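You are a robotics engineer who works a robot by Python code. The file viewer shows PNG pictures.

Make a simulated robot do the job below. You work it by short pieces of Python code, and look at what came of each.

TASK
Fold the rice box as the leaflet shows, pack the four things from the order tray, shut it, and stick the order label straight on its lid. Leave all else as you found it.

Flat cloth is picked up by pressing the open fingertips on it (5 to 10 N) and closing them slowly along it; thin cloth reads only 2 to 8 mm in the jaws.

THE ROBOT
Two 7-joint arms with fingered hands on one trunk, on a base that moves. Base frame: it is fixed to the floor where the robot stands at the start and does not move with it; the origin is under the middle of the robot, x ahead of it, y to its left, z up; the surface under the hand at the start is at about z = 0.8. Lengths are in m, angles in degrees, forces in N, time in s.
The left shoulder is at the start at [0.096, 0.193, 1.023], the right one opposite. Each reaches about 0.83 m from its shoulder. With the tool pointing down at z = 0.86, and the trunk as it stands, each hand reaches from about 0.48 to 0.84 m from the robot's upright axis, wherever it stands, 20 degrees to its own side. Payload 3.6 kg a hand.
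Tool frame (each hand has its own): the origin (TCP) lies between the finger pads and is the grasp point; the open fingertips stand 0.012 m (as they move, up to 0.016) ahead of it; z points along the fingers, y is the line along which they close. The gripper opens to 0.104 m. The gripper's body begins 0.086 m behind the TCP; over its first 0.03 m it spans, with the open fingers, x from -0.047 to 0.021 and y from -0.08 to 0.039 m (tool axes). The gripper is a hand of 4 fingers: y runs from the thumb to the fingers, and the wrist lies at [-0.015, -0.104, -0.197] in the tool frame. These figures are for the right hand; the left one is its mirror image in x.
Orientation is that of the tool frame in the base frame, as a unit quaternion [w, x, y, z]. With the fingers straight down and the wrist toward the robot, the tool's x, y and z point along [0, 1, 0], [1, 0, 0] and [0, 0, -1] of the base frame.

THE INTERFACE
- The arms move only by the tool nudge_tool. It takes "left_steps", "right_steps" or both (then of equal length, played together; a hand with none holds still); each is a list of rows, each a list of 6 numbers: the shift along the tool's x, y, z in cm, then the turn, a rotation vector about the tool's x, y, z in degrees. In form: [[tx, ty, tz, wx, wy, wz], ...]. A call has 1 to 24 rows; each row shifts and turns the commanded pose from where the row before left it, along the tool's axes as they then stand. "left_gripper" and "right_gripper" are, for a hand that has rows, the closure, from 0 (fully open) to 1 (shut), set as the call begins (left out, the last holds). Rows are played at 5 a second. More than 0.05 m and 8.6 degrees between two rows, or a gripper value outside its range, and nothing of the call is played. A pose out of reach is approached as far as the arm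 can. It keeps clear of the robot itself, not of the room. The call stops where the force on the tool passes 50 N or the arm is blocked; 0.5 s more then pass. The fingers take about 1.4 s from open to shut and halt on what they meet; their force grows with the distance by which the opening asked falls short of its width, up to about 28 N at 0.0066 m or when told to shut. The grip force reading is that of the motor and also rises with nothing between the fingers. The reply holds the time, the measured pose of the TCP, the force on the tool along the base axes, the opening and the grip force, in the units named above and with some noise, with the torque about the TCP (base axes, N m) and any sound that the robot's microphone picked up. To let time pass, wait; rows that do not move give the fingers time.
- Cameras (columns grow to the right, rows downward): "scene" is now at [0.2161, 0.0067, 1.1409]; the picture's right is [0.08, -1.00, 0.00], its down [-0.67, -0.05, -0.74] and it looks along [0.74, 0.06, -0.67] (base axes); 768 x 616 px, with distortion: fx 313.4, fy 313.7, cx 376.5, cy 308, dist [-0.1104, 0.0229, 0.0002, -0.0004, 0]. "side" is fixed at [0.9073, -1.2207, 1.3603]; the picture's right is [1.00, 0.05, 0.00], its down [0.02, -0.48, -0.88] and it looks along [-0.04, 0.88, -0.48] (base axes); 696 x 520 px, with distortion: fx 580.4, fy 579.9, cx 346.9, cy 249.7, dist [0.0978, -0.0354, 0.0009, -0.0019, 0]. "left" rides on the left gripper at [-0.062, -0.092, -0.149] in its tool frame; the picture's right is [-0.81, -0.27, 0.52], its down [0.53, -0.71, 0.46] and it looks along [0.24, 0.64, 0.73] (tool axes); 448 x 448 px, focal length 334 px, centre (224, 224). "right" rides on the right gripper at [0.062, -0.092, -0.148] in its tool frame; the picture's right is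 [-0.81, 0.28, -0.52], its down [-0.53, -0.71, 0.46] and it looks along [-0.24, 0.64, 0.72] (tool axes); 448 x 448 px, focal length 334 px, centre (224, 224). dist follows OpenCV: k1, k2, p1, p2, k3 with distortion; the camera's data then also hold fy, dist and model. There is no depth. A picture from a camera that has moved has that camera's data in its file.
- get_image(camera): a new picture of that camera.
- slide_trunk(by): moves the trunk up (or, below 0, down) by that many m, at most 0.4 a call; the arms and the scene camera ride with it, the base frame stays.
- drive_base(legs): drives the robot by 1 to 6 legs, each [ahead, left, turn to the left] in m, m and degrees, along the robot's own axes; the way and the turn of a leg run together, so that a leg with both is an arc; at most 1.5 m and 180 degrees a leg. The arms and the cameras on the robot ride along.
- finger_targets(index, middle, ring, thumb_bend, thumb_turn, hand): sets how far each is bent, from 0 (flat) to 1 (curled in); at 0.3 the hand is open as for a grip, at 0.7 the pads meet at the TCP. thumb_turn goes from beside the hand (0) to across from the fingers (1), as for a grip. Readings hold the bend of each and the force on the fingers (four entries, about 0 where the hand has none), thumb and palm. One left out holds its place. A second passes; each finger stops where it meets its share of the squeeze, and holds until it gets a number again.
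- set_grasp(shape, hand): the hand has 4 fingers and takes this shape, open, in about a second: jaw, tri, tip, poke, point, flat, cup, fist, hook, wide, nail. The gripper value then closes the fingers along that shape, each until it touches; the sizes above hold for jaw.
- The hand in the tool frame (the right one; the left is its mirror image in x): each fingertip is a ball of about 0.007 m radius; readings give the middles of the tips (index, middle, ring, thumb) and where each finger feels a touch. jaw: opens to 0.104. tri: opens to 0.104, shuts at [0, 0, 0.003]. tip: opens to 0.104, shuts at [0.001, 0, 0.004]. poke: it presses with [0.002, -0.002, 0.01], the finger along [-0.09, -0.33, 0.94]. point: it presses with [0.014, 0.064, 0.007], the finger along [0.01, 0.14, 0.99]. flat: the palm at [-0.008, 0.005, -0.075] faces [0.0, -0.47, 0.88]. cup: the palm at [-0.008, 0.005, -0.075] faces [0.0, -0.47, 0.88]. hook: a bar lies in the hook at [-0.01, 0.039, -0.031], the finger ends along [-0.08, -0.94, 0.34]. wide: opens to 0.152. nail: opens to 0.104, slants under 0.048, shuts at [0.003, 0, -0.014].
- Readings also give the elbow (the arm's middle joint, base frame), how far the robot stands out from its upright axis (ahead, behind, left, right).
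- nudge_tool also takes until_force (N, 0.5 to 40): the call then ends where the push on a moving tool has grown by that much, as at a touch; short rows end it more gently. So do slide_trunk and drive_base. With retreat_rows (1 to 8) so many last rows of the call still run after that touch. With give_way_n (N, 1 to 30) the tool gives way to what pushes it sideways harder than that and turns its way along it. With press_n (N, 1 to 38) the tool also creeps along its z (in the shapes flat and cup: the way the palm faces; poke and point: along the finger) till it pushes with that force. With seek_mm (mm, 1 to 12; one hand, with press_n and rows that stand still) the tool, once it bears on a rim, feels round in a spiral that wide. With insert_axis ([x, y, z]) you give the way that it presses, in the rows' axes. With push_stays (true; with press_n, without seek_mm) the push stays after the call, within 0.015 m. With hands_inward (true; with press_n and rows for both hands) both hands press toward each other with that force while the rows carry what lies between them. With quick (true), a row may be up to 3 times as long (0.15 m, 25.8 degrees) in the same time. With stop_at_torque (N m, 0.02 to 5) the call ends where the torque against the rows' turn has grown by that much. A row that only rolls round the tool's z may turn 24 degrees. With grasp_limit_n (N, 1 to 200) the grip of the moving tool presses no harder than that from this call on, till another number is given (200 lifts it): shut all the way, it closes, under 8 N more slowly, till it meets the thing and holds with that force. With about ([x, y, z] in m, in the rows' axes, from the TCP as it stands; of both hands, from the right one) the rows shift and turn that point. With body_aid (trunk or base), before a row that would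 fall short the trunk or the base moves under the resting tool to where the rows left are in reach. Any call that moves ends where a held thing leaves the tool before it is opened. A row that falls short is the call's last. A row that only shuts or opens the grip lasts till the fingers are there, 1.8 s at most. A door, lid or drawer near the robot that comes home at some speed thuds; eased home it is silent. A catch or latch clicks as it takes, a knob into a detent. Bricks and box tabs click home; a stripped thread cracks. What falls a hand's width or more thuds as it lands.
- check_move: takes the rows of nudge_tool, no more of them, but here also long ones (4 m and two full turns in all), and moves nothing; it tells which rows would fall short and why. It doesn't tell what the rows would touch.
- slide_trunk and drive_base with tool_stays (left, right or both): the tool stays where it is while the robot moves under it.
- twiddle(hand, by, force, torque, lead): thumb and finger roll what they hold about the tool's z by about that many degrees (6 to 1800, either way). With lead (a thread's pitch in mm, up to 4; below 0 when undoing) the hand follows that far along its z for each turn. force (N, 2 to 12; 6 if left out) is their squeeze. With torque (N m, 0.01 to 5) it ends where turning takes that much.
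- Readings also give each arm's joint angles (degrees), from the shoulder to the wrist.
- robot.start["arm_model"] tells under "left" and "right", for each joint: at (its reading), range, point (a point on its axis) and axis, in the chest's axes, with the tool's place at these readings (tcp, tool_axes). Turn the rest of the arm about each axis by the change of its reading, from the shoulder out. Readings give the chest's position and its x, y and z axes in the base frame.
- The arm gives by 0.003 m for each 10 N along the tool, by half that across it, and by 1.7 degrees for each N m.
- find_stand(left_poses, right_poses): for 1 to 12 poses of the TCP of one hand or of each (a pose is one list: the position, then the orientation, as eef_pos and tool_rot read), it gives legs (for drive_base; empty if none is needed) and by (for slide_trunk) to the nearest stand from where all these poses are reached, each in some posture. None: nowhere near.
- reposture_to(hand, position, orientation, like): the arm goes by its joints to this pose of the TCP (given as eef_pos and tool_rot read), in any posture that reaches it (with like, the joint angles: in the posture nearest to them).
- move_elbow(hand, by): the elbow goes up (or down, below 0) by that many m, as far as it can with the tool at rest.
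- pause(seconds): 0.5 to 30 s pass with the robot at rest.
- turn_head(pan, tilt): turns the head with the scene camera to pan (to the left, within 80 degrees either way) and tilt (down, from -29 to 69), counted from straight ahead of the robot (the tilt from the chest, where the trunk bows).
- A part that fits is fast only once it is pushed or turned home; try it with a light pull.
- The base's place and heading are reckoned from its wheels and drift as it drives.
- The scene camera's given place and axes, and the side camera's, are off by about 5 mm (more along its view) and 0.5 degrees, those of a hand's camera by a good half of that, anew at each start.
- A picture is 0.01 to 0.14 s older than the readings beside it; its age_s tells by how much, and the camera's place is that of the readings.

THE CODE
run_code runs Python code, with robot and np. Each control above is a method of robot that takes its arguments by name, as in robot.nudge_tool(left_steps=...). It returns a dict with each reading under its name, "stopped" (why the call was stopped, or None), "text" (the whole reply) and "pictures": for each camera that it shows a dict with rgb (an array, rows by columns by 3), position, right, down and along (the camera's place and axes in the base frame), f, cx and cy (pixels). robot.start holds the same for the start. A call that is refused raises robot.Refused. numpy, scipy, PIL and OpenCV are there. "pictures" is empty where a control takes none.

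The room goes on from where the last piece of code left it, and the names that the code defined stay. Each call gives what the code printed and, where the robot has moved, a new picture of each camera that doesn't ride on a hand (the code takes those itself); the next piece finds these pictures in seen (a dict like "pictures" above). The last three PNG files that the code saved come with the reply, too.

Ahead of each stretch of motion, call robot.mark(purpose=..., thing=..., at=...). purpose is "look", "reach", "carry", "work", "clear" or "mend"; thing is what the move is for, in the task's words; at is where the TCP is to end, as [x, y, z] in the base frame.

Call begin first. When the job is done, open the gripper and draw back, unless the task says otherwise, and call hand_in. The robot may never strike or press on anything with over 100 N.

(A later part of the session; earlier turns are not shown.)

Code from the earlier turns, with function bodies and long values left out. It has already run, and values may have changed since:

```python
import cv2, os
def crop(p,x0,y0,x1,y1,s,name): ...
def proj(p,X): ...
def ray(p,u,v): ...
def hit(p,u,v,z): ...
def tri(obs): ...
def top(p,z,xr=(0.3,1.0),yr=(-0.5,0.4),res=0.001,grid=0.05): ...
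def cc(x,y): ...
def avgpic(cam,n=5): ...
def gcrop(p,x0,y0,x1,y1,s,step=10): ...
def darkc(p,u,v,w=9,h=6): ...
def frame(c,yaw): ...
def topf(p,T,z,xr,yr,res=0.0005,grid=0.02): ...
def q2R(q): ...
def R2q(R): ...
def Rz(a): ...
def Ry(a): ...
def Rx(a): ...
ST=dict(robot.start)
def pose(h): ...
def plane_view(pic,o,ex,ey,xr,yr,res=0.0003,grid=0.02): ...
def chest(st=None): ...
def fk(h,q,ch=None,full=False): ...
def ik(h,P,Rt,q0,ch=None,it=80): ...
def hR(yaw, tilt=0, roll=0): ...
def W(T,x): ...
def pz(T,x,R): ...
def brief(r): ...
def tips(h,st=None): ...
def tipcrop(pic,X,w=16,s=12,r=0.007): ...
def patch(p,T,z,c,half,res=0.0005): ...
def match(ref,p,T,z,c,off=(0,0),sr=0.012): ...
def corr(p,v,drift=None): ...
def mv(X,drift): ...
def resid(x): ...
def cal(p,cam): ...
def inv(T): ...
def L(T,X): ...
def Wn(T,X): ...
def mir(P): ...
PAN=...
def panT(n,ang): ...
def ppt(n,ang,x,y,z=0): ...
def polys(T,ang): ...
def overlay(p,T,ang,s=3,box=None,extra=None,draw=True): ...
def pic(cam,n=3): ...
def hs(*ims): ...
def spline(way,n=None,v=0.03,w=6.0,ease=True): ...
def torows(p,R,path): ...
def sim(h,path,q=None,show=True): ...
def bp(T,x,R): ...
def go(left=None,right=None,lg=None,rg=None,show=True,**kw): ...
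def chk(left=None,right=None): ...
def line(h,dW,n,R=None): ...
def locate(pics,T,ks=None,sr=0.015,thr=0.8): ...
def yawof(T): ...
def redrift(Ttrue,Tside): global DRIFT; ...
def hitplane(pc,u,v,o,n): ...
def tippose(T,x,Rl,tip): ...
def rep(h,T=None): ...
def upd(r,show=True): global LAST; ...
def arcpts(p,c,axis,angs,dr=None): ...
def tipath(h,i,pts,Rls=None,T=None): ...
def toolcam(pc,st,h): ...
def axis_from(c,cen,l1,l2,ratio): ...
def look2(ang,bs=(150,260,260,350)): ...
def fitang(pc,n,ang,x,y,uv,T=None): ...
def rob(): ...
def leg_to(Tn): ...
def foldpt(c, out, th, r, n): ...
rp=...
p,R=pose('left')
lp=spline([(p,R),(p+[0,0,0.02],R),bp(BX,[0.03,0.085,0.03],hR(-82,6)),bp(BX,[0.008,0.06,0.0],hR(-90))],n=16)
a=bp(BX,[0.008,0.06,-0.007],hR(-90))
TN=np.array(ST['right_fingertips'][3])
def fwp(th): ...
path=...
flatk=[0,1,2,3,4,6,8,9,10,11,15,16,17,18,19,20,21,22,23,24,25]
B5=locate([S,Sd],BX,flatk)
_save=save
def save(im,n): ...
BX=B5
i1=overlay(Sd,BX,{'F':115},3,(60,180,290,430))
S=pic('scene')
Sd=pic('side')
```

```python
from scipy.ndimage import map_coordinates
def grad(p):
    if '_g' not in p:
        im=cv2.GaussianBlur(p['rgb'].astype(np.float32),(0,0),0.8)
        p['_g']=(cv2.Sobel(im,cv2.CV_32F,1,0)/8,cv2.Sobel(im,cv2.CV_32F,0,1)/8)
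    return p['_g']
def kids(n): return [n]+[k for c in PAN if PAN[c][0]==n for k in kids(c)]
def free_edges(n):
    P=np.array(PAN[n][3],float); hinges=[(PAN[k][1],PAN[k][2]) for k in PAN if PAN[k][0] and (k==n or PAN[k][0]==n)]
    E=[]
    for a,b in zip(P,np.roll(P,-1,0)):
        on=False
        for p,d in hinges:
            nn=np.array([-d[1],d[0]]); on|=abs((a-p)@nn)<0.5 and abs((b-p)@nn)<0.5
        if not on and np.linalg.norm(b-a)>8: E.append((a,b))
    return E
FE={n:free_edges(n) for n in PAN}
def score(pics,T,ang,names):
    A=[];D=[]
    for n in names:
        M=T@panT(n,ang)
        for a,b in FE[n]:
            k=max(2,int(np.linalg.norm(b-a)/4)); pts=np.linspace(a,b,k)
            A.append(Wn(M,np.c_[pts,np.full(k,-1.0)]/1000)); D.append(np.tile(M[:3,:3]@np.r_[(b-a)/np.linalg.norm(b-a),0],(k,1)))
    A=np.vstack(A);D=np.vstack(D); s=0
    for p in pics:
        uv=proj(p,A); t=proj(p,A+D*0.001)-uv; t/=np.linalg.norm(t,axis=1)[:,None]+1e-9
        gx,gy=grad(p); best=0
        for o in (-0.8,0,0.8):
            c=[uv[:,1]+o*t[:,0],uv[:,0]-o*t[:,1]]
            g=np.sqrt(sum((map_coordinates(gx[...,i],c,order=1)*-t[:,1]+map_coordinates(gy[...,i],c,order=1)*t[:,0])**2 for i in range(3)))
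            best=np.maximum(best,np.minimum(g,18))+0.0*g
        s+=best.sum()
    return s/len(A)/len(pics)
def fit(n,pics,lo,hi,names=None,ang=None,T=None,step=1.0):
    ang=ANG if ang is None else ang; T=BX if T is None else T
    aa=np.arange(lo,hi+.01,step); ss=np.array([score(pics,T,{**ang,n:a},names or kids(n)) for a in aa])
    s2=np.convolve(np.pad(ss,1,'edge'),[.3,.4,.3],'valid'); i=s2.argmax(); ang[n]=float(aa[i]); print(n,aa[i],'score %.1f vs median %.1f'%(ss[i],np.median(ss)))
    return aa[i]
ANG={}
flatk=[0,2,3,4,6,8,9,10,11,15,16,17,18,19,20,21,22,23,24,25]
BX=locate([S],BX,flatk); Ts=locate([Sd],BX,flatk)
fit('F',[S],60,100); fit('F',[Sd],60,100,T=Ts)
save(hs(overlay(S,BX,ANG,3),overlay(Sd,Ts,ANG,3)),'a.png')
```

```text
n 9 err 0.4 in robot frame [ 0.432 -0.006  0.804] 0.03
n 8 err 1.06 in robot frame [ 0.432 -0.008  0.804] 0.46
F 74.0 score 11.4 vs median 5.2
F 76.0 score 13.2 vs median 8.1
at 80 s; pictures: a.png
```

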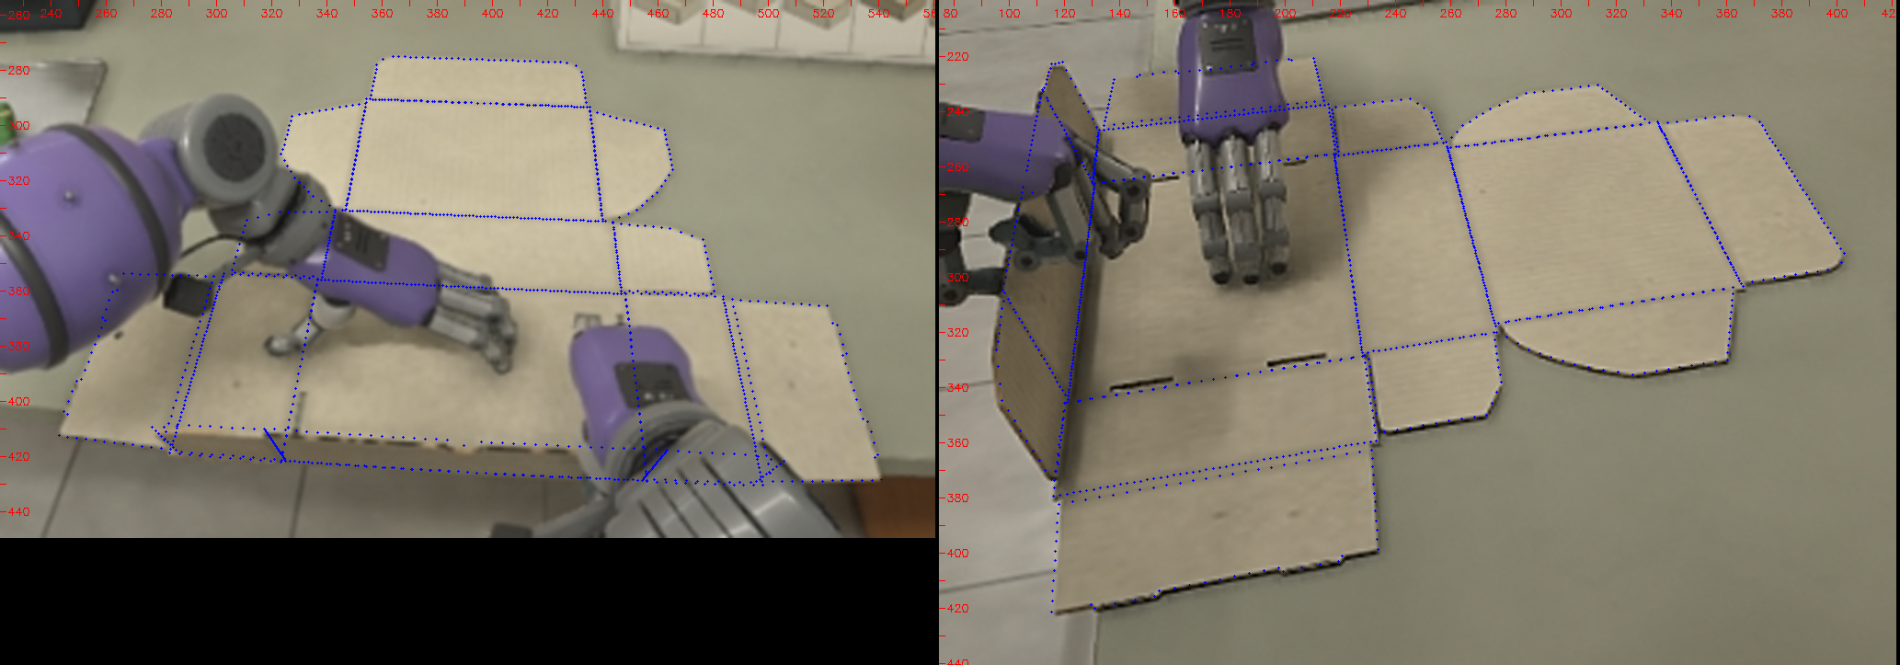

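```python
def fwp(th): return tippose(BX,foldpt([-0.079,-0.08,-0.0015],[-1,0,0],th,0.065,0.0095),hR(max(0,8-8*th/115),max(-2,34-36*th/115)),TN)
robot.mark(purpose='work',thing='front wall of the rice box',at=fwp(133)[0].tolist())
r=go(right=[fwp(t) for t in [80,94,108,120,129,133]],show=False); rep('right')
Sd=pic('side'); S=pic('scene'); fit('F',[Sd],110,145,T=Ts); fit('F',[S],110,145)
r=go(right=[fwp(t) for t in [126,112,98,86,82]],right_from=fwp(133),show=False); rep('right')
S=pic('scene'); Sd=pic('side')
BX=locate([S],BX,flatk); Ts=locate([Sd],BX,flatk)
fit('F',[Sd],70,110,T=Ts); fit('F',[S],70,110)
save(hs(overlay(S,BX,ANG,3),overlay(Sd,Ts,ANG,3)),'a.png')
```

```text
right tips(box mm) [[21.6, -78.2, 49.6], [-12.5, -87.6, 85.0], [-15.5, -103.7, 91.6], [-42.3, -78.2, 52.1]] F(box) [-4.8  0.6  1.4] ff [0.0, 0.1, 0.0, 0.1, 4.9, 0.1]
   tool tips [[0.0007, 0.0317, -0.0133], [-0.0087, -0.0037, -0.0474], [-0.0248, -0.007, -0.0539], [0.0007, -0.0322, -0.0134]] touch [None, None, None, [-0.0015, -0.0271, -0.0059]]
F 133.0 score 11.0 vs median 7.4
F 129.0 score 12.1 vs median 11.6
right tips(box mm) [[-34.0, -75.9, 70.3], [-73.6, -87.1, 98.8], [-77.1, -103.4, 104.7], [-95.8, -78.4, 61.3]] F(box) [ 0.7 -0.2 -0.3] ff [0.0, 0.1, 0.1, 0.1, 0.0, 0.1]
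   tool tips [[0.0007, 0.0317, -0.0133], [-0.0087, -0.0037, -0.0474], [-0.0248, -0.007, -0.0539], [0.0009, -0.0308, -0.0136]] touch None
n 8 err 0.38 in robot frame [ 0.432 -0.006  0.804] 0.04
n 7 err 0.93 in robot frame [ 0.432 -0.008  0.804] 0.43
F 88.0 score 13.2 vs median 8.5
F 87.0 score 13.0 vs median 7.1
at 83 s; pictures: scene, side, a.png
```

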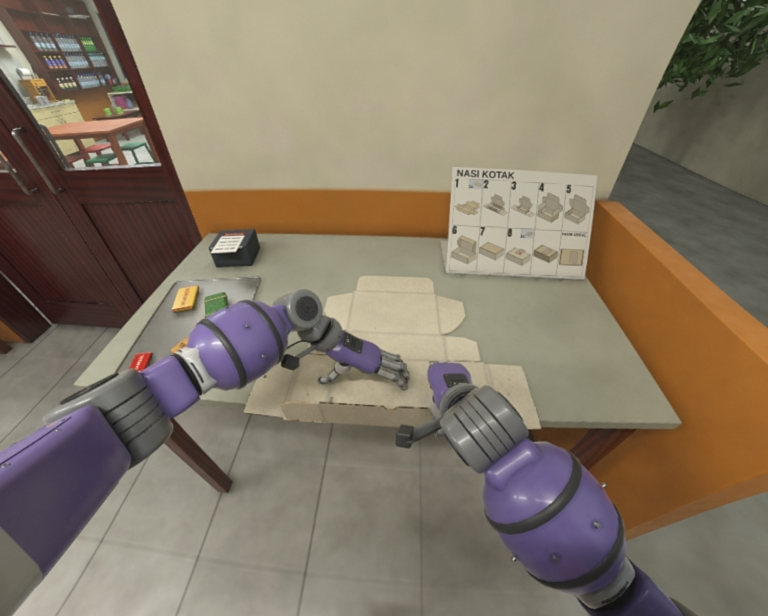

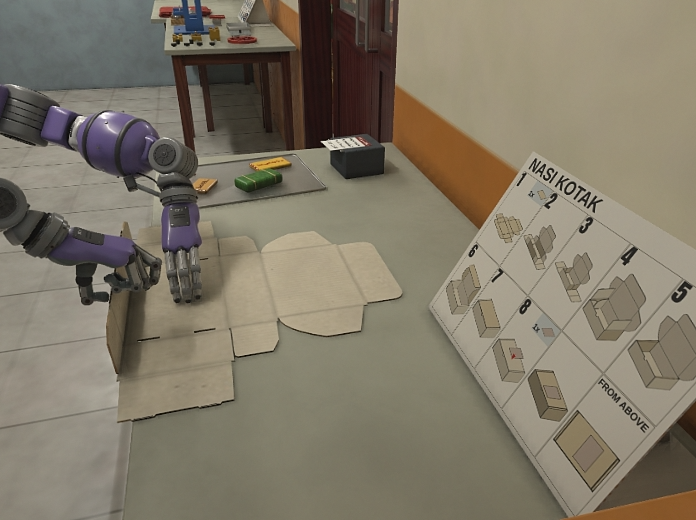

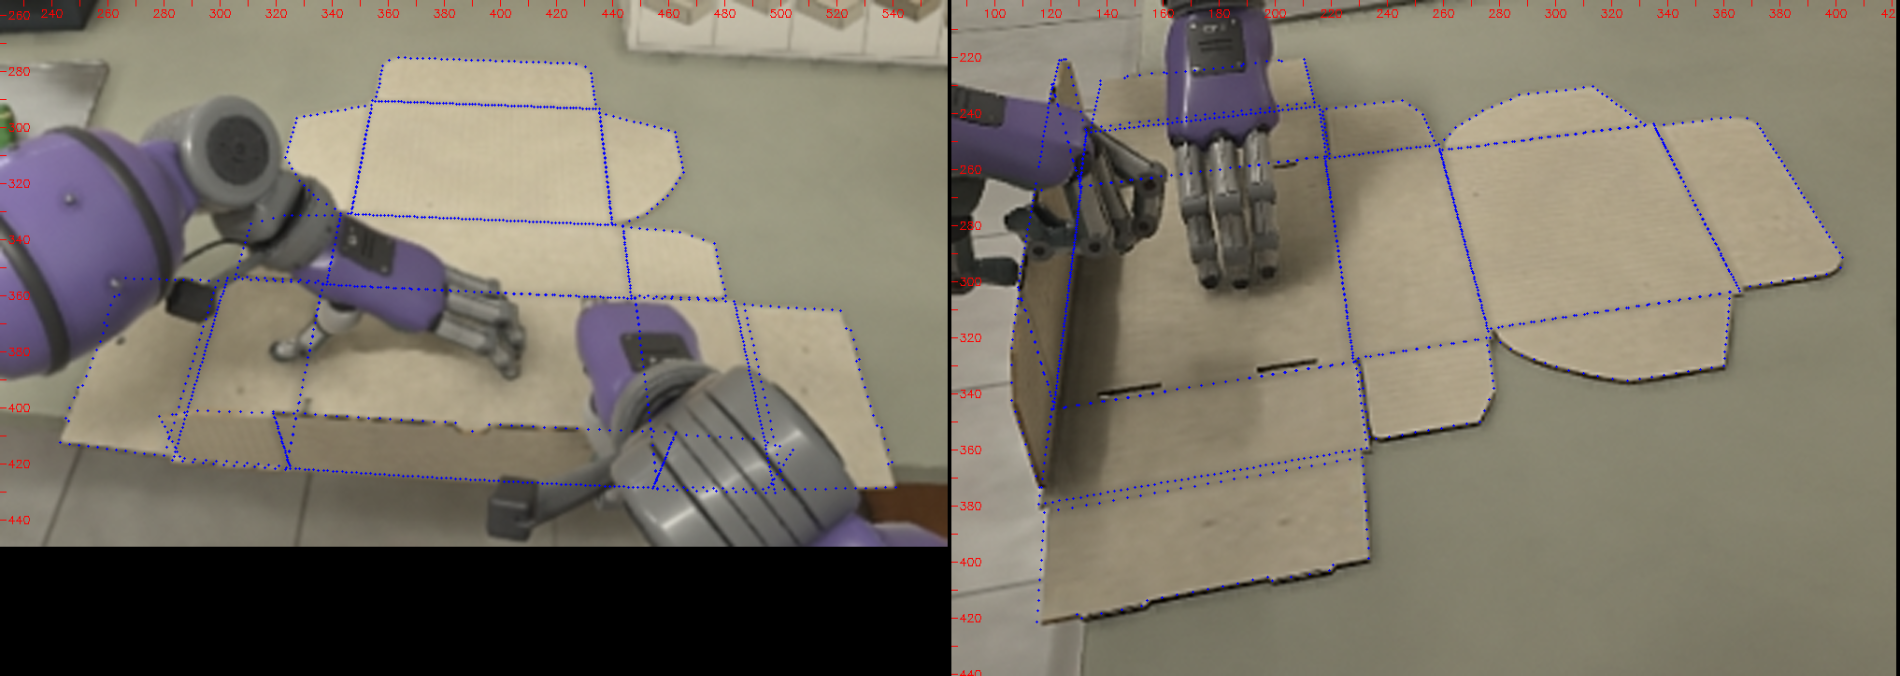

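```python
from scipy.optimize import brentq
from matplotlib.path import Path as MPath
```

```text
Traceback (most recent call last):
  File "code38", line 3, in <module>
    from matplotlib.path import Path as MPath
ModuleNotFoundError: No module named 'matplotlib'
at 83 s; pictures: none, as the robot has not moved
```

```python
from scipy.optimize import brentq
def chain(base,tip,Ls,k,side):
    base=np.array(base,float); tip=np.array(tip,float); d=tip-base; D=np.linalg.norm(d); u=d/D
    n=np.cross(u,[1,0,0])*side; n/=np.linalg.norm(n)      # bulge direction
    def pts(b):
        a=np.cumsum([0,-b,-k*b]); return np.cumsum(np.c_[np.cos(a),np.sin(a)]*np.array(Ls)[:,None],0)
    f=lambda b:np.linalg.norm(pts(b)[-1])-D
    b=0 if f(0)<=0 else (2.0 if f(2.0)>0 else brentq(f,0,2.0))
    P=pts(b); th=-np.arctan2(P[-1,1],P[-1,0]); P=P@np.array([[np.cos(th),np.sin(th)],[-np.sin(th),np.cos(th)]])*D/np.linalg.norm(P[-1])
    return [base]+[base+x*u+y*n for x,y in P]
def handpts(h,tp,nailthumb=False):
    tp=np.array(tp,float)*([-1,1,1] if h=='left' else [1,1,1]); out=[]
    def cap(nm,a,b,r1,r2=None):
        r2=r1 if r2 is None else r2; n=max(2,int(np.linalg.norm(np.array(b)-a)/0.006)+1)
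        for p,r in zip(np.linspace(a,b,n),np.linspace(r1,r2,n)): out.append((nm,p,r))
    M=[(0.011,0.020,-0.081),(-0.011,0.021,-0.083),(-0.033,0.019,-0.083)]
    for i,nm in enumerate(['idx','mid','ring']):
        c=chain(M[i],tp[i],[0.050,0.029,0.019],0.75,1)
        cap(nm+'P',c[0],c[1],0.009); cap(nm+'M',c[1],c[2],0.009,0.008); cap(nm+'D',c[2],c[3],0.008,0.007)
        cap('palm',np.array(M[i])+[0,-0.006,-0.003],(M[i][0]*0.7-0.004,-0.05,-0.122),0.014,0.021)
    if nailthumb: c=[np.array([0.003,-0.024,-0.098]),np.array([0.002,-0.043,-0.061]),tp[3]+[0,-0.0205,-0.005],tp[3]]
    else: c=chain((0.003,-0.024,-0.098),tp[3],[0.042,0.043,0.021],1.0,-1)
    cap('thenar',c[0],c[1],0.017,0.013); cap('thP',c[1],c[2],0.0105,0.010); cap('thD',c[2],c[3],0.009,0.008)
    cap('wrist',(-0.015,-0.066,-0.146),(-0.015,-0.104,-0.197),0.036,0.048); cap('cam',(0.064,-0.098,-0.155),(0.045,-0.09,-0.16),0.022,0.012)
    nm=np.array([o[0] for o in out]); P=np.array([o[1] for o in out])*([-1,1,1] if h=='left' else [1,1,1]); r=np.array([o[2] for o in out])
    return nm,P,r
def pandist(n,ang,X):
    M=panT(n,ang); q=L(M,X)+[0,0,0.0015]; P=np.array(PAN[n][3],float)/1000
    d=np.array([-cv2.pointPolygonTest((P*1000).astype(np.float32),(float(a*1000),float(b*1000)),True)/1000 for a,b in q[:,:2]])
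    return np.hypot(np.maximum(d,0),q[:,2])-0.0015
XE=-0.053
def clear(H,ps,ang,T=None,lim=0.006,Tb=None,label=''):
    T=BX if T is None else T
    nm,P,r=H; X=L(T,P@ps[1].T+ps[0]); res={}
    Xb=X if Tb is None else L(Tb,X)
    for n in PAN:
        d=pandist(n,ang,Xb)-r
        for k in set(nm[d<lim]): res[k+'-'+n]=d[nm==k].min()
    dz=X[:,2]+0.003; d=np.where(X[:,0]>XE,dz,np.hypot(XE-X[:,0],np.maximum(dz,0)+np.minimum(dz+0.03,0)))-r
    for k in set(nm[d<lim]): res[k+'-table']=d[nm==k].min()
    print(label,' '.join('%s:%.0f'%(k,v*1000) for k,v in sorted(res.items(),key=lambda kv:kv[1])[:9]))
    return res
def draw(items,ang,Tb=None,T=None,s=1.5):
    T=BX if T is None else T; ims=[]
    for ex,ey,rg in [((1,0,0),(0,0,1),(-250,330,-80,330)),((0,-1,0),(0,0,1),(-350,350,-80,330))]:
        im=np.full((int((rg[3]-rg[2])*s),int((rg[1]-rg[0])*s),3),255,np.uint8)
        f=lambda X:np.c_[(np.atleast_2d(X)@ex*1000-rg[0])*s,(rg[3]-np.atleast_2d(X)@ey*1000)*s].astype(np.int32)
        for (nm,P,r),ps in items:
            for c,rr in zip(f(L(T,P@ps[1].T+ps[0])),r): cv2.circle(im,tuple(int(v) for v in c),int(rr*1000*s),(150,130,200),1)
        for v in polys(np.eye(4) if Tb is None else Tb,ang).values(): cv2.polylines(im,[f(v)],True,(120,70,0),1)
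        cv2.polylines(im,[f(np.array([[XE,-.35,-.003],[.4,.35,-.003]]))],False,(0,120,0),1); ims.append(im)
    return hs(*ims)
def jawtips(c):
    o=np.array([[0.006,0.059,0.003],[-0.011,0.059,0.004],[-0.028,0.06,0],[0,-0.06,0.002]]); s=np.array([[0.006,0.007,0.004],[-0.011,0.007,0.004],[-0.027,0.008,0],[0,-0.008,0.003]])
    return o+(s-o)*c
FLAT=np.array([[0.016,0.104,-0.028],[-0.011,0.106,-0.026],[-0.036,0.103,-0.028],[0.042,0.03,-0.045]])
mx=np.array([-1,1,1])
def Rside(th,pitch,yaw=0):
    # right hand from the right side: th=0 palm up, th=90 handshake; pitch: fingers point down; yaw: fingers point away from me
    R0=np.array([[1,0,0],[0,0,1],[0,-1,0.]])
    return Rz(-yaw)@Rx(-pitch)@Ry(-th)@R0
def tiltT(a): 
    T=np.eye(4); T[:3,:3]=Ry(-a); c=np.array([XE,0,-0.003]); T[:3,3]=c-T[:3,:3]@c; return T
HJ=handpts('right',jawtips(0.4)); TM=jawtips(0.4)[1]
A_=dict(ANG)
ins=tippose(BX,[0.183,-0.108,0.03],Rside(15,20,10),TM)
clear(HJ,ins,A_,Tb=tiltT(12),label='insert')
HF=handpts('left',FLAT*mx); hold=tippose(BX,[-0.01,0.06,0.007],hR(-90,10),(FLAT*mx)[1])
def bwp(th,r=0.103,y=-0.112):
    roll=np.interp(th,[0,30,90,136],[15,25,80,105]); pitch=np.interp(th,[0,60,136],[20,15,22])
    return tippose(BX,foldpt([0.079,y,-0.0015],[1,0,0],th,r,0.0085),Rside(roll,pitch,np.interp(th,[0,90,136],[10,0,0])),TM)
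for th in [25,45,65,90,115,136]:
    clear(HJ,bwp(th),{**A_,'K':th},label='R%d'%th)
for th in [0,115,136]: clear(HF,hold,{**A_,'K':th},label='L%d'%th)
save(np.vstack([draw([(HJ,ins)],A_,tiltT(12)),draw([(HJ,bwp(136)),(HF,hold)],{**A_,'K':136})]),'a.png')
```

```text
insert idxP-wR:-9 ringP-eKR:-3 midP-wR:-2 midM-wR:1 idxM-wR:2 ringM-eKR:5
R25 idxP-wR:-10 midM-wR:-5 idxM-wR:-5 midP-wR:-4 ringD-wR:-1 midD-wR:-0 midD-lid:-0 ringP-eKR:0 ringD-lid:0
R45 idxP-wR:-10 midP-wR:-5 midM-wR:-3 ringD-wR:-3 midD-wR:-0 midD-lid:-0 idxM-wR:0 ringD-lid:0 ringD-K:1
R65 idxP-wR:-8 midP-wR:-6 ringD-wR:-3 midD-wR:-1 midD-lid:-1 midM-wR:0 ringD-lid:1 ringD-K:1 idxD-lid:2
R90 idxP-wR:-10 ringD-wR:-3 midP-wR:-3 midD-wR:-1 midD-lid:-1 palm-wR:-1 idxD-lid:1 ringD-K:2 idxD-wR:2
R115 palm-wR:-8 ringD-wR:-6 midD-wR:-2 midD-lid:-2 idxP-wR:-1 ringD-K:2 ringD-lid:2 midP-wR:3 idxD-lid:4
R136 ringD-wR:-8 midD-wR:-3 midD-lid:-2 thP-eFR:-0 thD-eFR:1 palm-wR:2 ringD-lid:2 ringD-K:3 ringM-wR:4
L0 thP-SL:-7 thD-SL:-6 thP-table:-2 thD-table:-1 midD-base:0 ringD-base:1 idxD-base:2 midD-table:3 thenar-SL:4
L115 thP-SL:-7 thD-SL:-6 thP-table:-2 thD-table:-1 midD-base:0 ringD-base:1 idxD-base:2 midD-table:3 thenar-SL:4
L136 thP-SL:-7 thD-SL:-6 thP-table:-2 thD-table:-1 palm-eKL:-0 midD-base:0 ringD-base:1 idxD-base:2 midD-table:3
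at 83 s; pictures: a.png
```

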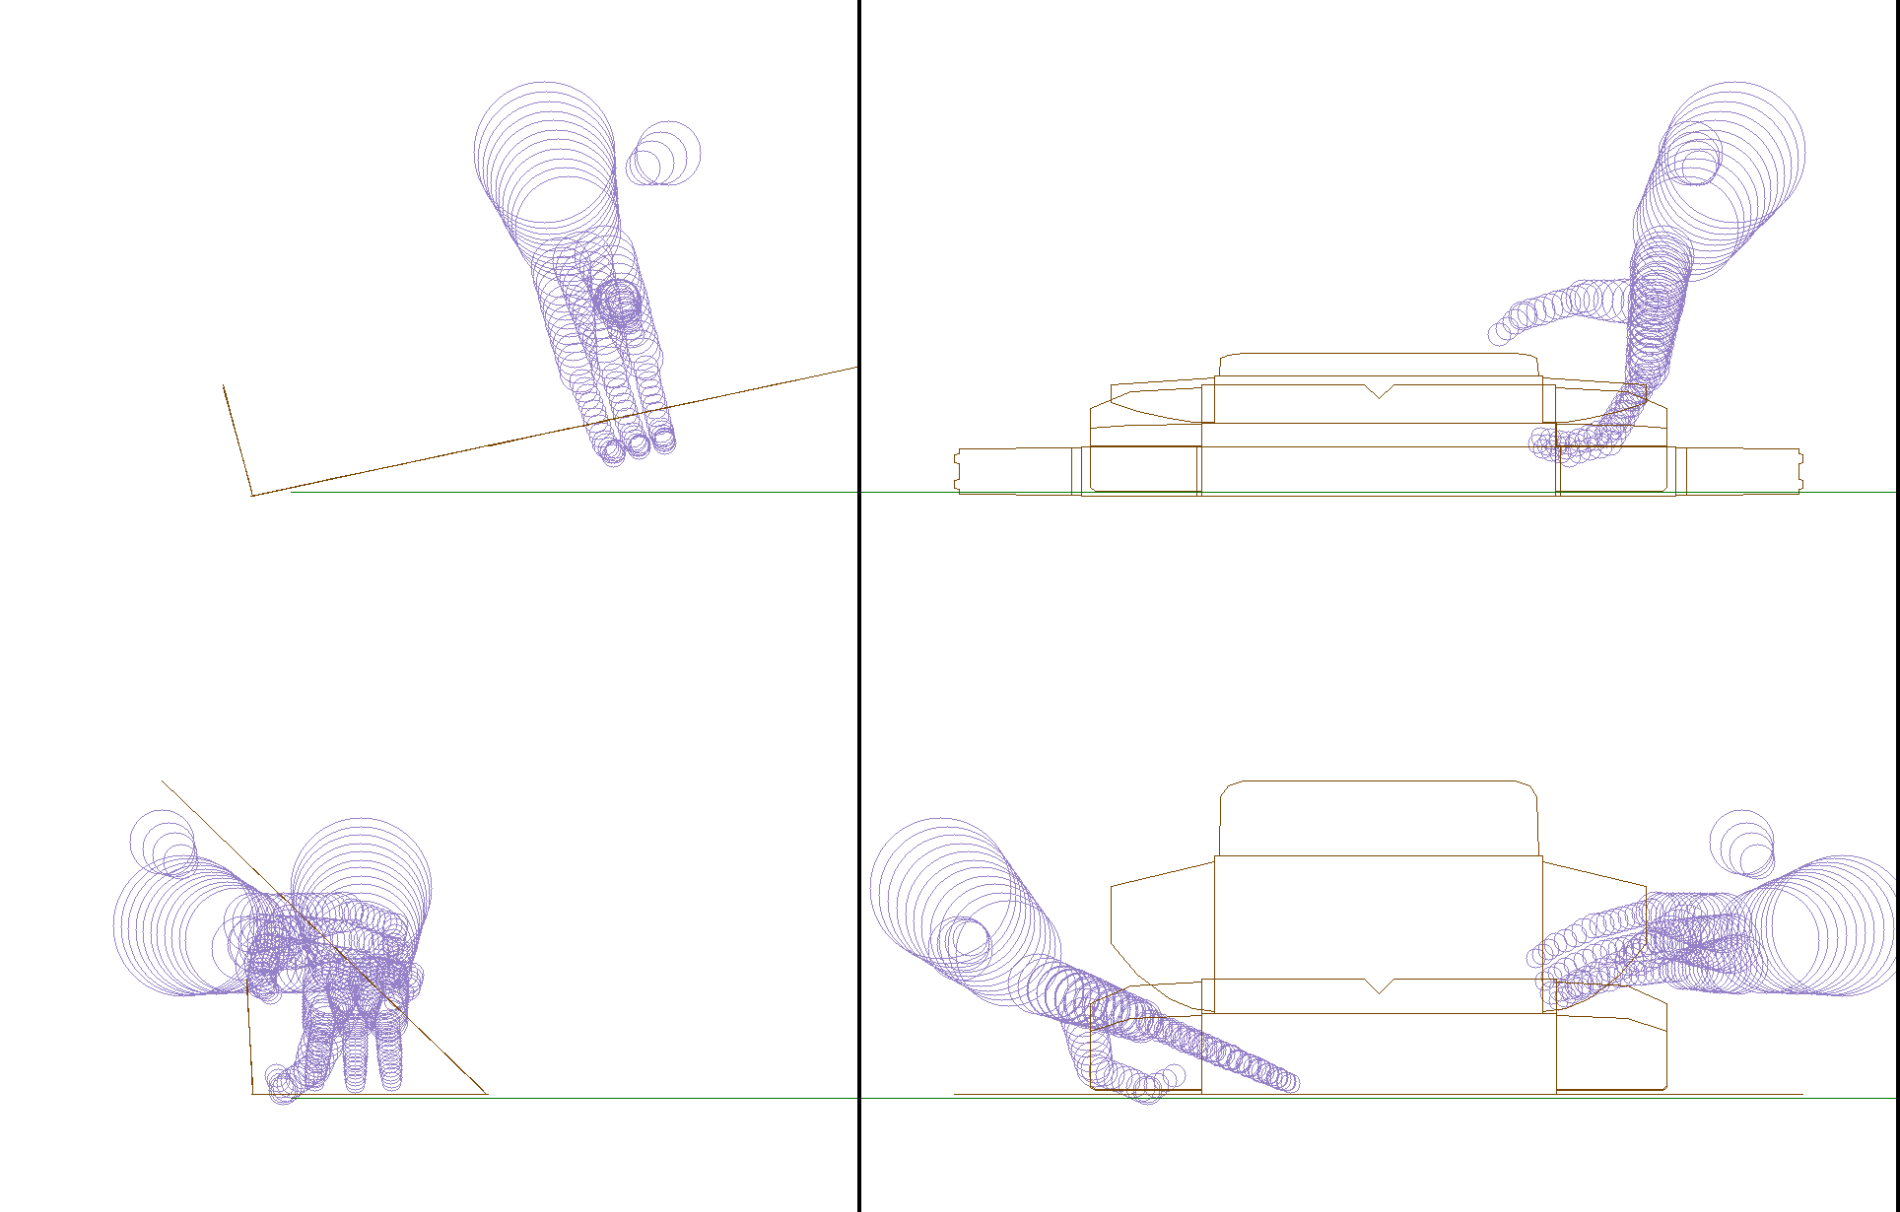

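```python
HJ=handpts('right',jawtips(0.55)); TM=jawtips(0.55)[1]
def bwp(th,r=0.108,y=-0.127,n=0.0085,T=None):
    roll=np.interp(th,[0,20,90,136],[8,18,85,112]); pitch=np.interp(th,[0,60,136],[14,10,18])
    return tippose(BX if T is None else T,foldpt([0.079,y,-0.0015],[1,0,0],th,r,n),Rside(roll,pitch,np.interp(th,[0,60,136],[14,5,0])),TM)
ins=tippose(BX,[0.182,-0.127,0.030],Rside(14,14,12),TM)
out=tippose(BX,[0.178,-0.215,0.034],Rside(14,14,12),TM)
clear(HJ,ins,A_,Tb=tiltT(12),label='insert'); clear(HJ,out,A_,Tb=tiltT(12),label='out');clear(HJ,out,A_,label='out flat')
for th in [20,45,65,90,115,136]: clear(HJ,bwp(th),{**A_,'K':th},label='R%d'%th)
def chest_after(dx,dy=0):
    c,R=chest(); return (c+rob()[:3,:3]@np.array([dx,dy,0]),R)
print('shoulder',L(BX,fk('right',ST['right_joint angles'],full=True)[2][1]))
for dx in [0.08,0.12,0.15]:
    ch=chest_after(dx); q=np.array(ST['right_joint angles'])
    path=spline([pose('right'),tippose(BX,[0.0,-0.22,0.14],Rside(100,50,40),TM),tippose(BX,[0.15,-0.24,0.07],Rside(40,20,20),TM),out,ins],n=25)+[bwp(t) for t in np.arange(20,137,8)]
    o=[]
    for i,(P,R) in enumerate(path):
        q,e,a=ik('right',P,R,q,ch,it=25)
        if i in(8,16,24,28,33,39): o.append('%d:%s %.0f'%(i,q.round().astype(int).tolist(),e*1000+a))
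    print(dx,*o,sep='\n   ')
```

```text
insert ringP-eKR:-0
out 
out flat 
R20 ringD-wR:-1 midD-wR:-0 idxD-wR:0 ringP-eKR:3 idxP-wR:4 midM-wR:5 idxM-wR:5
R45 ringD-wR:-1 midD-wR:-0 idxD-wR:1 idxP-wR:1 midM-wR:5
R65 ringD-wR:-2 midD-wR:-1 idxP-wR:0 idxD-wR:1
R90 ringD-wR:-2 midD-wR:-2 idxD-wR:0 idxP-wR:0
R115 ringD-wR:-5 midD-wR:-2 idxD-wR:2
R136 ringD-wR:-7 midD-wR:-3 idxD-wR:4
shoulder [-0.461 -0.205  0.419]
0.08
   8:[7, 36, -4, 144, 12, -65, 78] 4
   16:[42, 29, -3, 91, 55, -71, 87] 0
   24:[61, 19, -19, 63, 61, -75, 97] 0
   28:[48, 25, -17, 83, 67, -62, 79] 0
   33:[28, 29, -8, 100, 84, -45, 33] 0
   39:[14, 20, 4, 98, 107, -57, -24] 0
0.12
   8:[70, 81, -92, 144, -15, -56, 144] 31
   16:[76, 67, -78, 101, 76, -26, 116] 0
   24:[77, 43, -72, 77, 96, -46, 110] 0
   28:[67, 52, -65, 93, 90, -29, 93] 0
   33:[33, 56, -38, 108, 110, -15, 27] 0
   39:[5, 28, -1, 105, 117, -48, -30] 0
0.15
   8:[77, 84, -108, 144, -29, -53, 154] 47
   16:[81, 72, -87, 107, 70, -22, 124] 0
   24:[79, 48, -79, 86, 97, -40, 115] 0
   28:[70, 58, -74, 101, 86, -23, 100] 0
   33:[66, 69, -85, 113, 71, 12, 78] 0
   39:[52, 70, -87, 109, 45, 38, 64] 0
at 83 s; pictures: none, as the robot has not moved
```

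```python
p,R=pose('right')
e=tippose(BX,[0.098,-0.235,0.075],Rside(20,16,14),TM)
rp=spline([(p,R),(p+[0,0,0.04],R),tippose(BX,[0.04,-0.2,0.135],Rside(110,60,45),TM),e],v=0.035,w=7)
p,R=pose('left')
le=tippose(BX,[-0.045,0.225,0.06],hR(-90,8),(FLAT*mx)[1])
lp=spline([(p,R),(p+[0,0,0.03],R),tippose(BX,[-0.005,0.12,0.06],hR(-90,5),(FLAT*mx)[1]),le],n=len(rp))
print(len(rp)); sim('right',rp); sim('left',lp); chk(lp,rp)
HW=handpts('left',ST['left_fingertips']); HN=handpts('right',ST['right_fingertips'],True)
for i in range(0,len(rp),3): clear(HW,lp[i],ANG,label='L%d'%i); clear(HN,rp[i],ANG,label='R%d'%i)
```

```text
22
right worst 0.0 max step 5 end [ 59.  22.  -1.  68.  56. -87.  88.]
left worst 0.0 max step 3 end [  59.   55.  -41.   62.  110.  -83. -100.]
every row is in reach
left fingertips at the last pose, as now bent (base frame): [[0.444, -0.156, 0.844], [0.461, -0.152, 0.842], [0.477, -0.147, 0.846], [0.404, 0.004, 0.827]]
right fingertips at the last pose, as now bent (base frame): [[0.751, -0.591, 0.888], [0.73, -0.615, 0.925], [0.715, -0.624, 0.925], [0.729, -0.575, 0.944]]
L0 
R0 thD-F:5
L3 
R3 
L6 
R6 
L9 
R9 
L12 
R12 
L15 
R15 
L18 
R18 
L21 
R21
at 83 s; pictures: scene, side
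```

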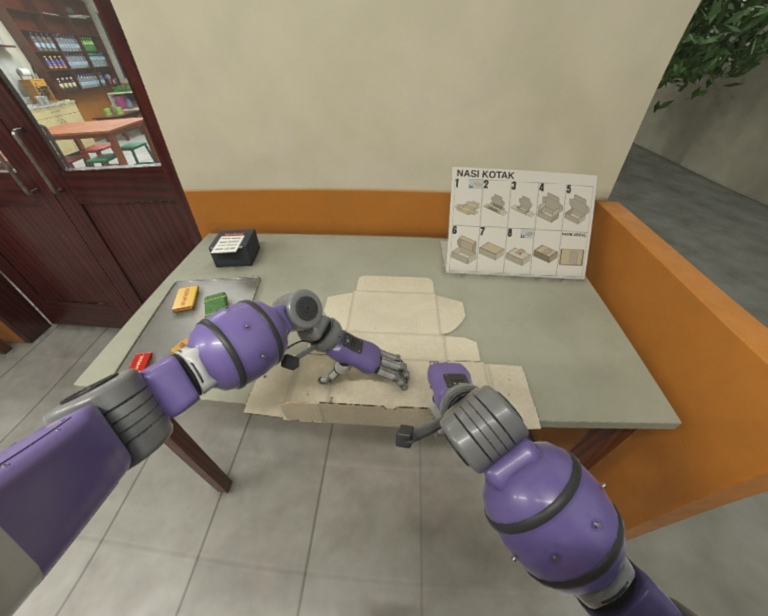

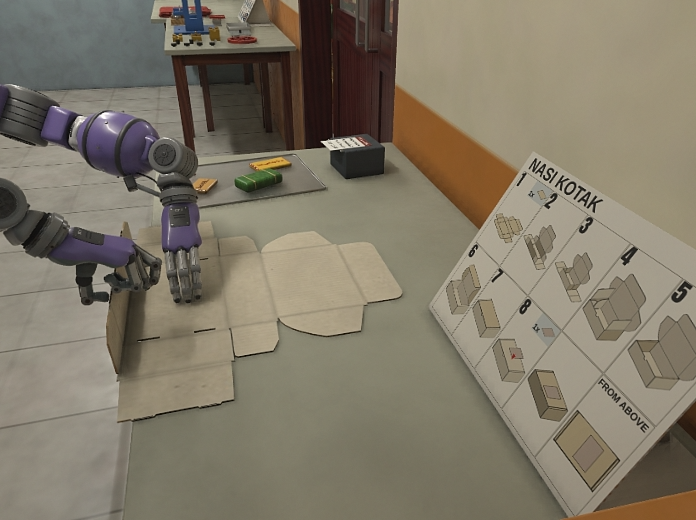

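```python
p,R=pose('left')
le=tippose(BX,[-0.045,0.225,0.09],hR(-90,6),(FLAT*mx)[1])
lp=spline([(p,R),(p+[0,0,0.035],R),tippose(BX,[-0.005,0.12,0.08],hR(-90,4),(FLAT*mx)[1]),le],n=len(rp))
robot.mark(purpose='reach',thing='back wall of the rice box',at=ins[0].tolist())
r=go(left=lp,right=rp)
r=upd(robot.set_grasp(shape='flat',hand='left'),False)
r=upd(robot.set_grasp(shape='jaw',hand='right'),False)
Bprev=BX.copy()
r=upd(robot.drive_base(legs=[[0.08,0,0]],tool_stays='left')); print(ST['robot x, y, heading'])
rep('left'); rep('right')
S=pic('scene'); Sd=pic('side')
BX=locate([S],BX,flatk); Ts=locate([Sd],BX,flatk); redrift(BX,Ts); fit('F',[S],70,110)
save(hs(overlay(S,BX,ANG,2),overlay(pic('left'),BX,ANG,2,(0,0,448,448))),'a.png')
```

```text
t=88.7 stopped: None | left joints allow a turn about the tool's z of: [100.0, -60.0] right joints allow a turn about the tool's z of: [40.0, -110.0]
  left [ 0.426 -0.079  0.854] F [-0.5, 0.2, 0.1] open 0.1522 ff [0.0, 0.1, 0.1, 0.0, 0.0, 0.1] q [63, 60, -47, 70, 111, -81, -94]
  right [ 0.739 -0.57   0.911] F [-0.3, -0.2, -0.2] open 0.0477 ff [0.0, 0.1, 0.0, 0.0, 0.0, 0.0] q [60, 13, 13, 68, 41, -94, 81]
t=92.9 stopped: None | 
  left [ 0.426 -0.079  0.853] F [0.0, 0.1, 0.4] open 0.0962 ff [0.0, 0.0, 0.0, 0.0, 0.1, 0.1] q [49, 76, -47, 90, 121, -69, -94]
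  right [ 0.814 -0.552  0.911] F [0.8, -0.4, -0.8] open 0.0982 ff [0.0, 0.0, 0.0, 0.0, 0.1, 0.0] q [60, 13, 13, 69, 41, -94, 81]
[0.1664, -0.5156, 15.9]
left tips(box mm) [[-72.3, 235.1, 80.7], [-48.6, 224.8, 76.2], [-26.8, 233.0, 80.6], [-99.0, 276.3, 100.2]] F(box) [0.  0.1 0.4] ff [0.0, 0.0, 0.0, 0.0, 0.1, 0.1]
   tool tips [[-0.0128, 0.0965, -0.0241], [0.0111, 0.1061, -0.0191], [0.0328, 0.098, -0.0244], [-0.0401, 0.0571, -0.0463]] touch None
right tips(box mm) [[199.7, -252.2, 56.8], [185.4, -249.7, 49.5], [167.5, -250.1, 44.8], [162.1, -211.4, 160.5]] F(box) [ 0.7 -0.6 -0.8] ff [0.0, 0.0, 0.0, 0.0, 0.1, 0.0]
   tool tips [[0.0059, 0.0571, 0.0029], [-0.0102, 0.059, 0.004], [-0.0284, 0.0585, 0.0008], [-0.0001, -0.0603, 0.0029]] touch None
n 15 err 0.53 in robot frame [ 0.431 -0.006  0.804] -0.06
n 4 err 1.28 in robot frame [ 0.433 -0.008  0.804] 0.48
drift [  1.67    1.859 -15.038]
F 87.0 score 14.3 vs median 4.9
at 93 s; pictures: scene, side, a.png
```

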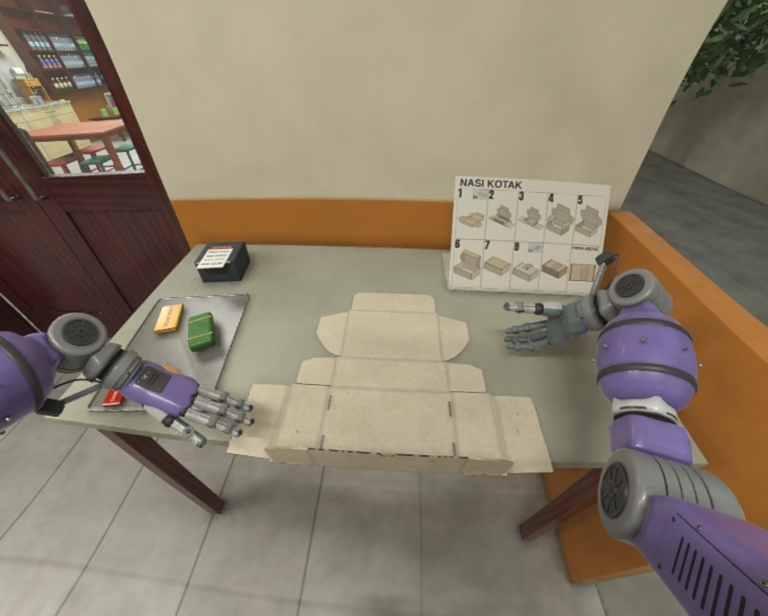

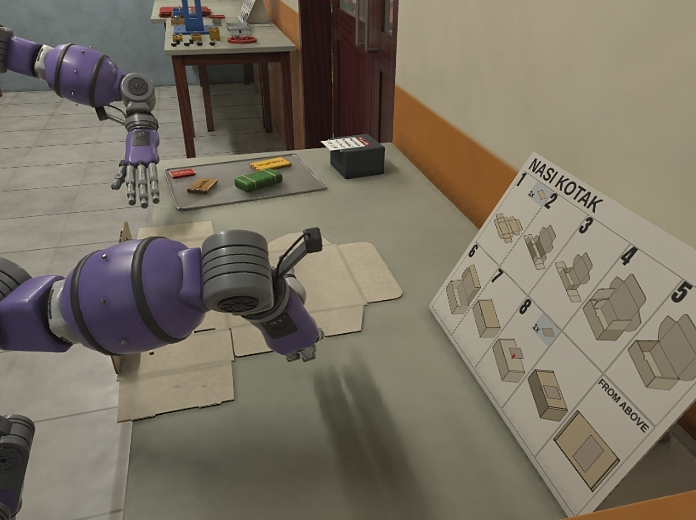

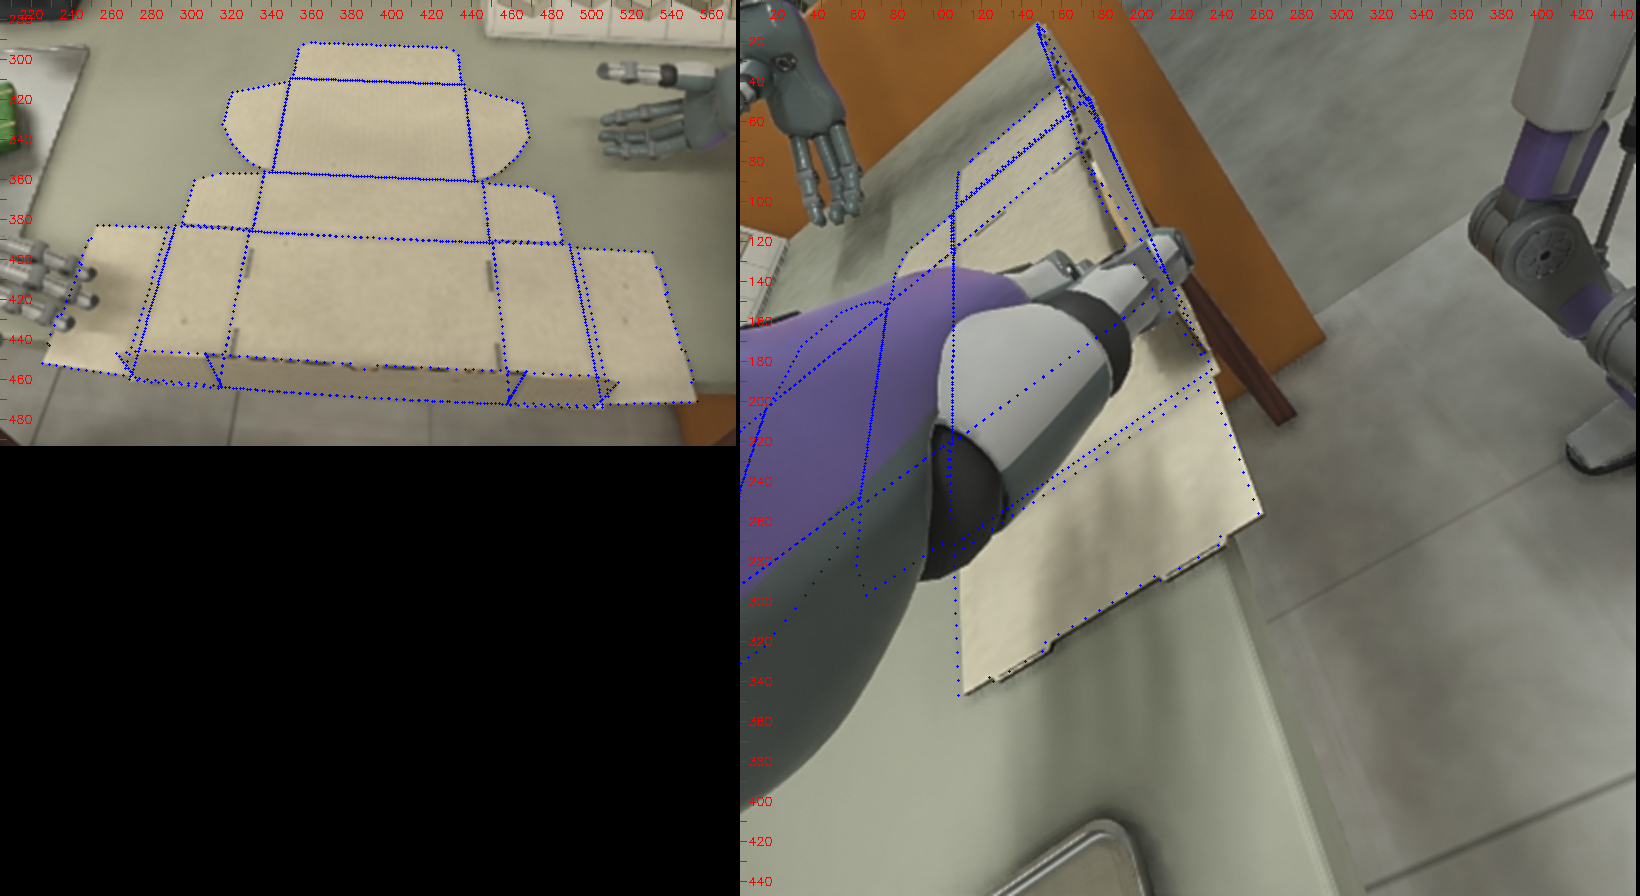

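```python
Lc=pic('left')
print('table edge',[L(BX,hit(Lc,u,v,0.801))*1000 for u,v in [(243.5,272),(280,370)]], L(BX,hit(S,548,466,0.801))*1000)
TF=np.array(ST['left_fingertips'][1]); FLT=np.array(ST['left_fingertips'])
RL=hR(-90,8,0); RL=Ry(-8)@RL
print('ring over middle',(RL@(FLT[2]-FLT[1]))*1000)
lv=tippose(BX,[-0.068,0.222,0.010],RL,TF)
out=tippose(BX,[0.184,-0.215,0.030],Rside(14,14,12),TM)
lp=spline([pose('left'),lv],n=6); rp=spline([pose('right'),out],n=6)
robot.mark(purpose='work',thing='back wall of the rice box',at=lv[0].tolist())
r=go(left=lp,right=rp,rg=0.55,show=False); rep('left'); rep('right')
r=go(left=line('left',[0,0,-0.012],6),until_force=6); rep('left')
Sd=pic('side'); S=pic('scene')
def tiltfit(pics):
    aa=np.arange(-2,30,0.5); ss=[score(pics,BX@tiltT(a),ANG,['SL','SR','IL','IR','eKL','eKR']) for a in aa]; print('tilt',aa[np.argmax(ss)],max(ss),np.median(ss)); return aa[np.argmax(ss)]
a=tiltfit([S,Sd])
save(hs(overlay(S,BX@tiltT(a),ANG,2),overlay(Sd,BX@tiltT(a),ANG,3)),'a.png')
```

```text
table edge [array([-57.733, 286.848,  -2.928]), array([-58.084, 360.893,  -2.928])] [ -63.523 -279.394   -2.928]
ring over middle [20.915  8.759  7.101]
left tips(box mm) [[-90.5, 231.7, 10.0], [-66.3, 221.5, 9.7], [-45.4, 230.4, 16.9], [-120.0, 273.6, 22.6]] F(box) [-0.7 -0.1 -0.5] ff [0.0, 0.0, 0.0, 0.1, 0.0, 0.1]
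   tool tips [[-0.0128, 0.0965, -0.0241], [0.0111, 0.1061, -0.0191], [0.0328, 0.098, -0.0244], [-0.0401, 0.0571, -0.0463]] touch None
right tips(box mm) [[200.0, -216.7, 35.6], [184.3, -213.5, 30.9], [166.5, -214.0, 27.9], [182.5, -198.5, 93.6]] F(box) [-0.3  0.1  0.3] ff [0.0, 0.1, 0.0, 0.1, 0.1, 0.1]
   tool tips [[0.0062, 0.0301, 0.0035], [-0.0104, 0.0307, 0.0045], [-0.0282, 0.0304, 0.0011], [0.0003, -0.0329, 0.0033]] touch None
t=97.0 stopped: None | left joints allow a turn about the tool's z of: [120.0, -100.0]
  left [ 0.412 -0.088  0.768] F [-1.2, -0.4, 3.6] open 0.0962 ff [0.0, 3.5, 0.1, 0.1, 0.1, 0.0] q [36, 71, -46, 83, 129, -56, -116]
  right [ 0.815 -0.527  0.867] F [-0.2, -0.1, 0.4] open 0.0461 ff [0.1, 0.0, 0.0, 0.0, 0.0, 0.0] q [63, 12, 12, 54, 41, -90, 78]
left tips(box mm) [[-91.0, 232.2, 0.1], [-66.6, 219.9, 3.9], [-45.9, 231.2, 7.1], [-120.6, 274.3, 12.0]] F(box) [-1.3 -0.   3.6] ff [0.0, 3.5, 0.1, 0.1, 0.1, 0.0]
   tool tips [[-0.0128, 0.0965, -0.0241], [0.0117, 0.109, -0.0225], [0.0328, 0.098, -0.0244], [-0.0401, 0.0571, -0.0463]] touch [None, [0.0097, 0.1079, -0.0183], None, None]
tilt -0.5 15.69846432995921 6.837943381587373
at 97 s; pictures: scene, side, a.png
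```

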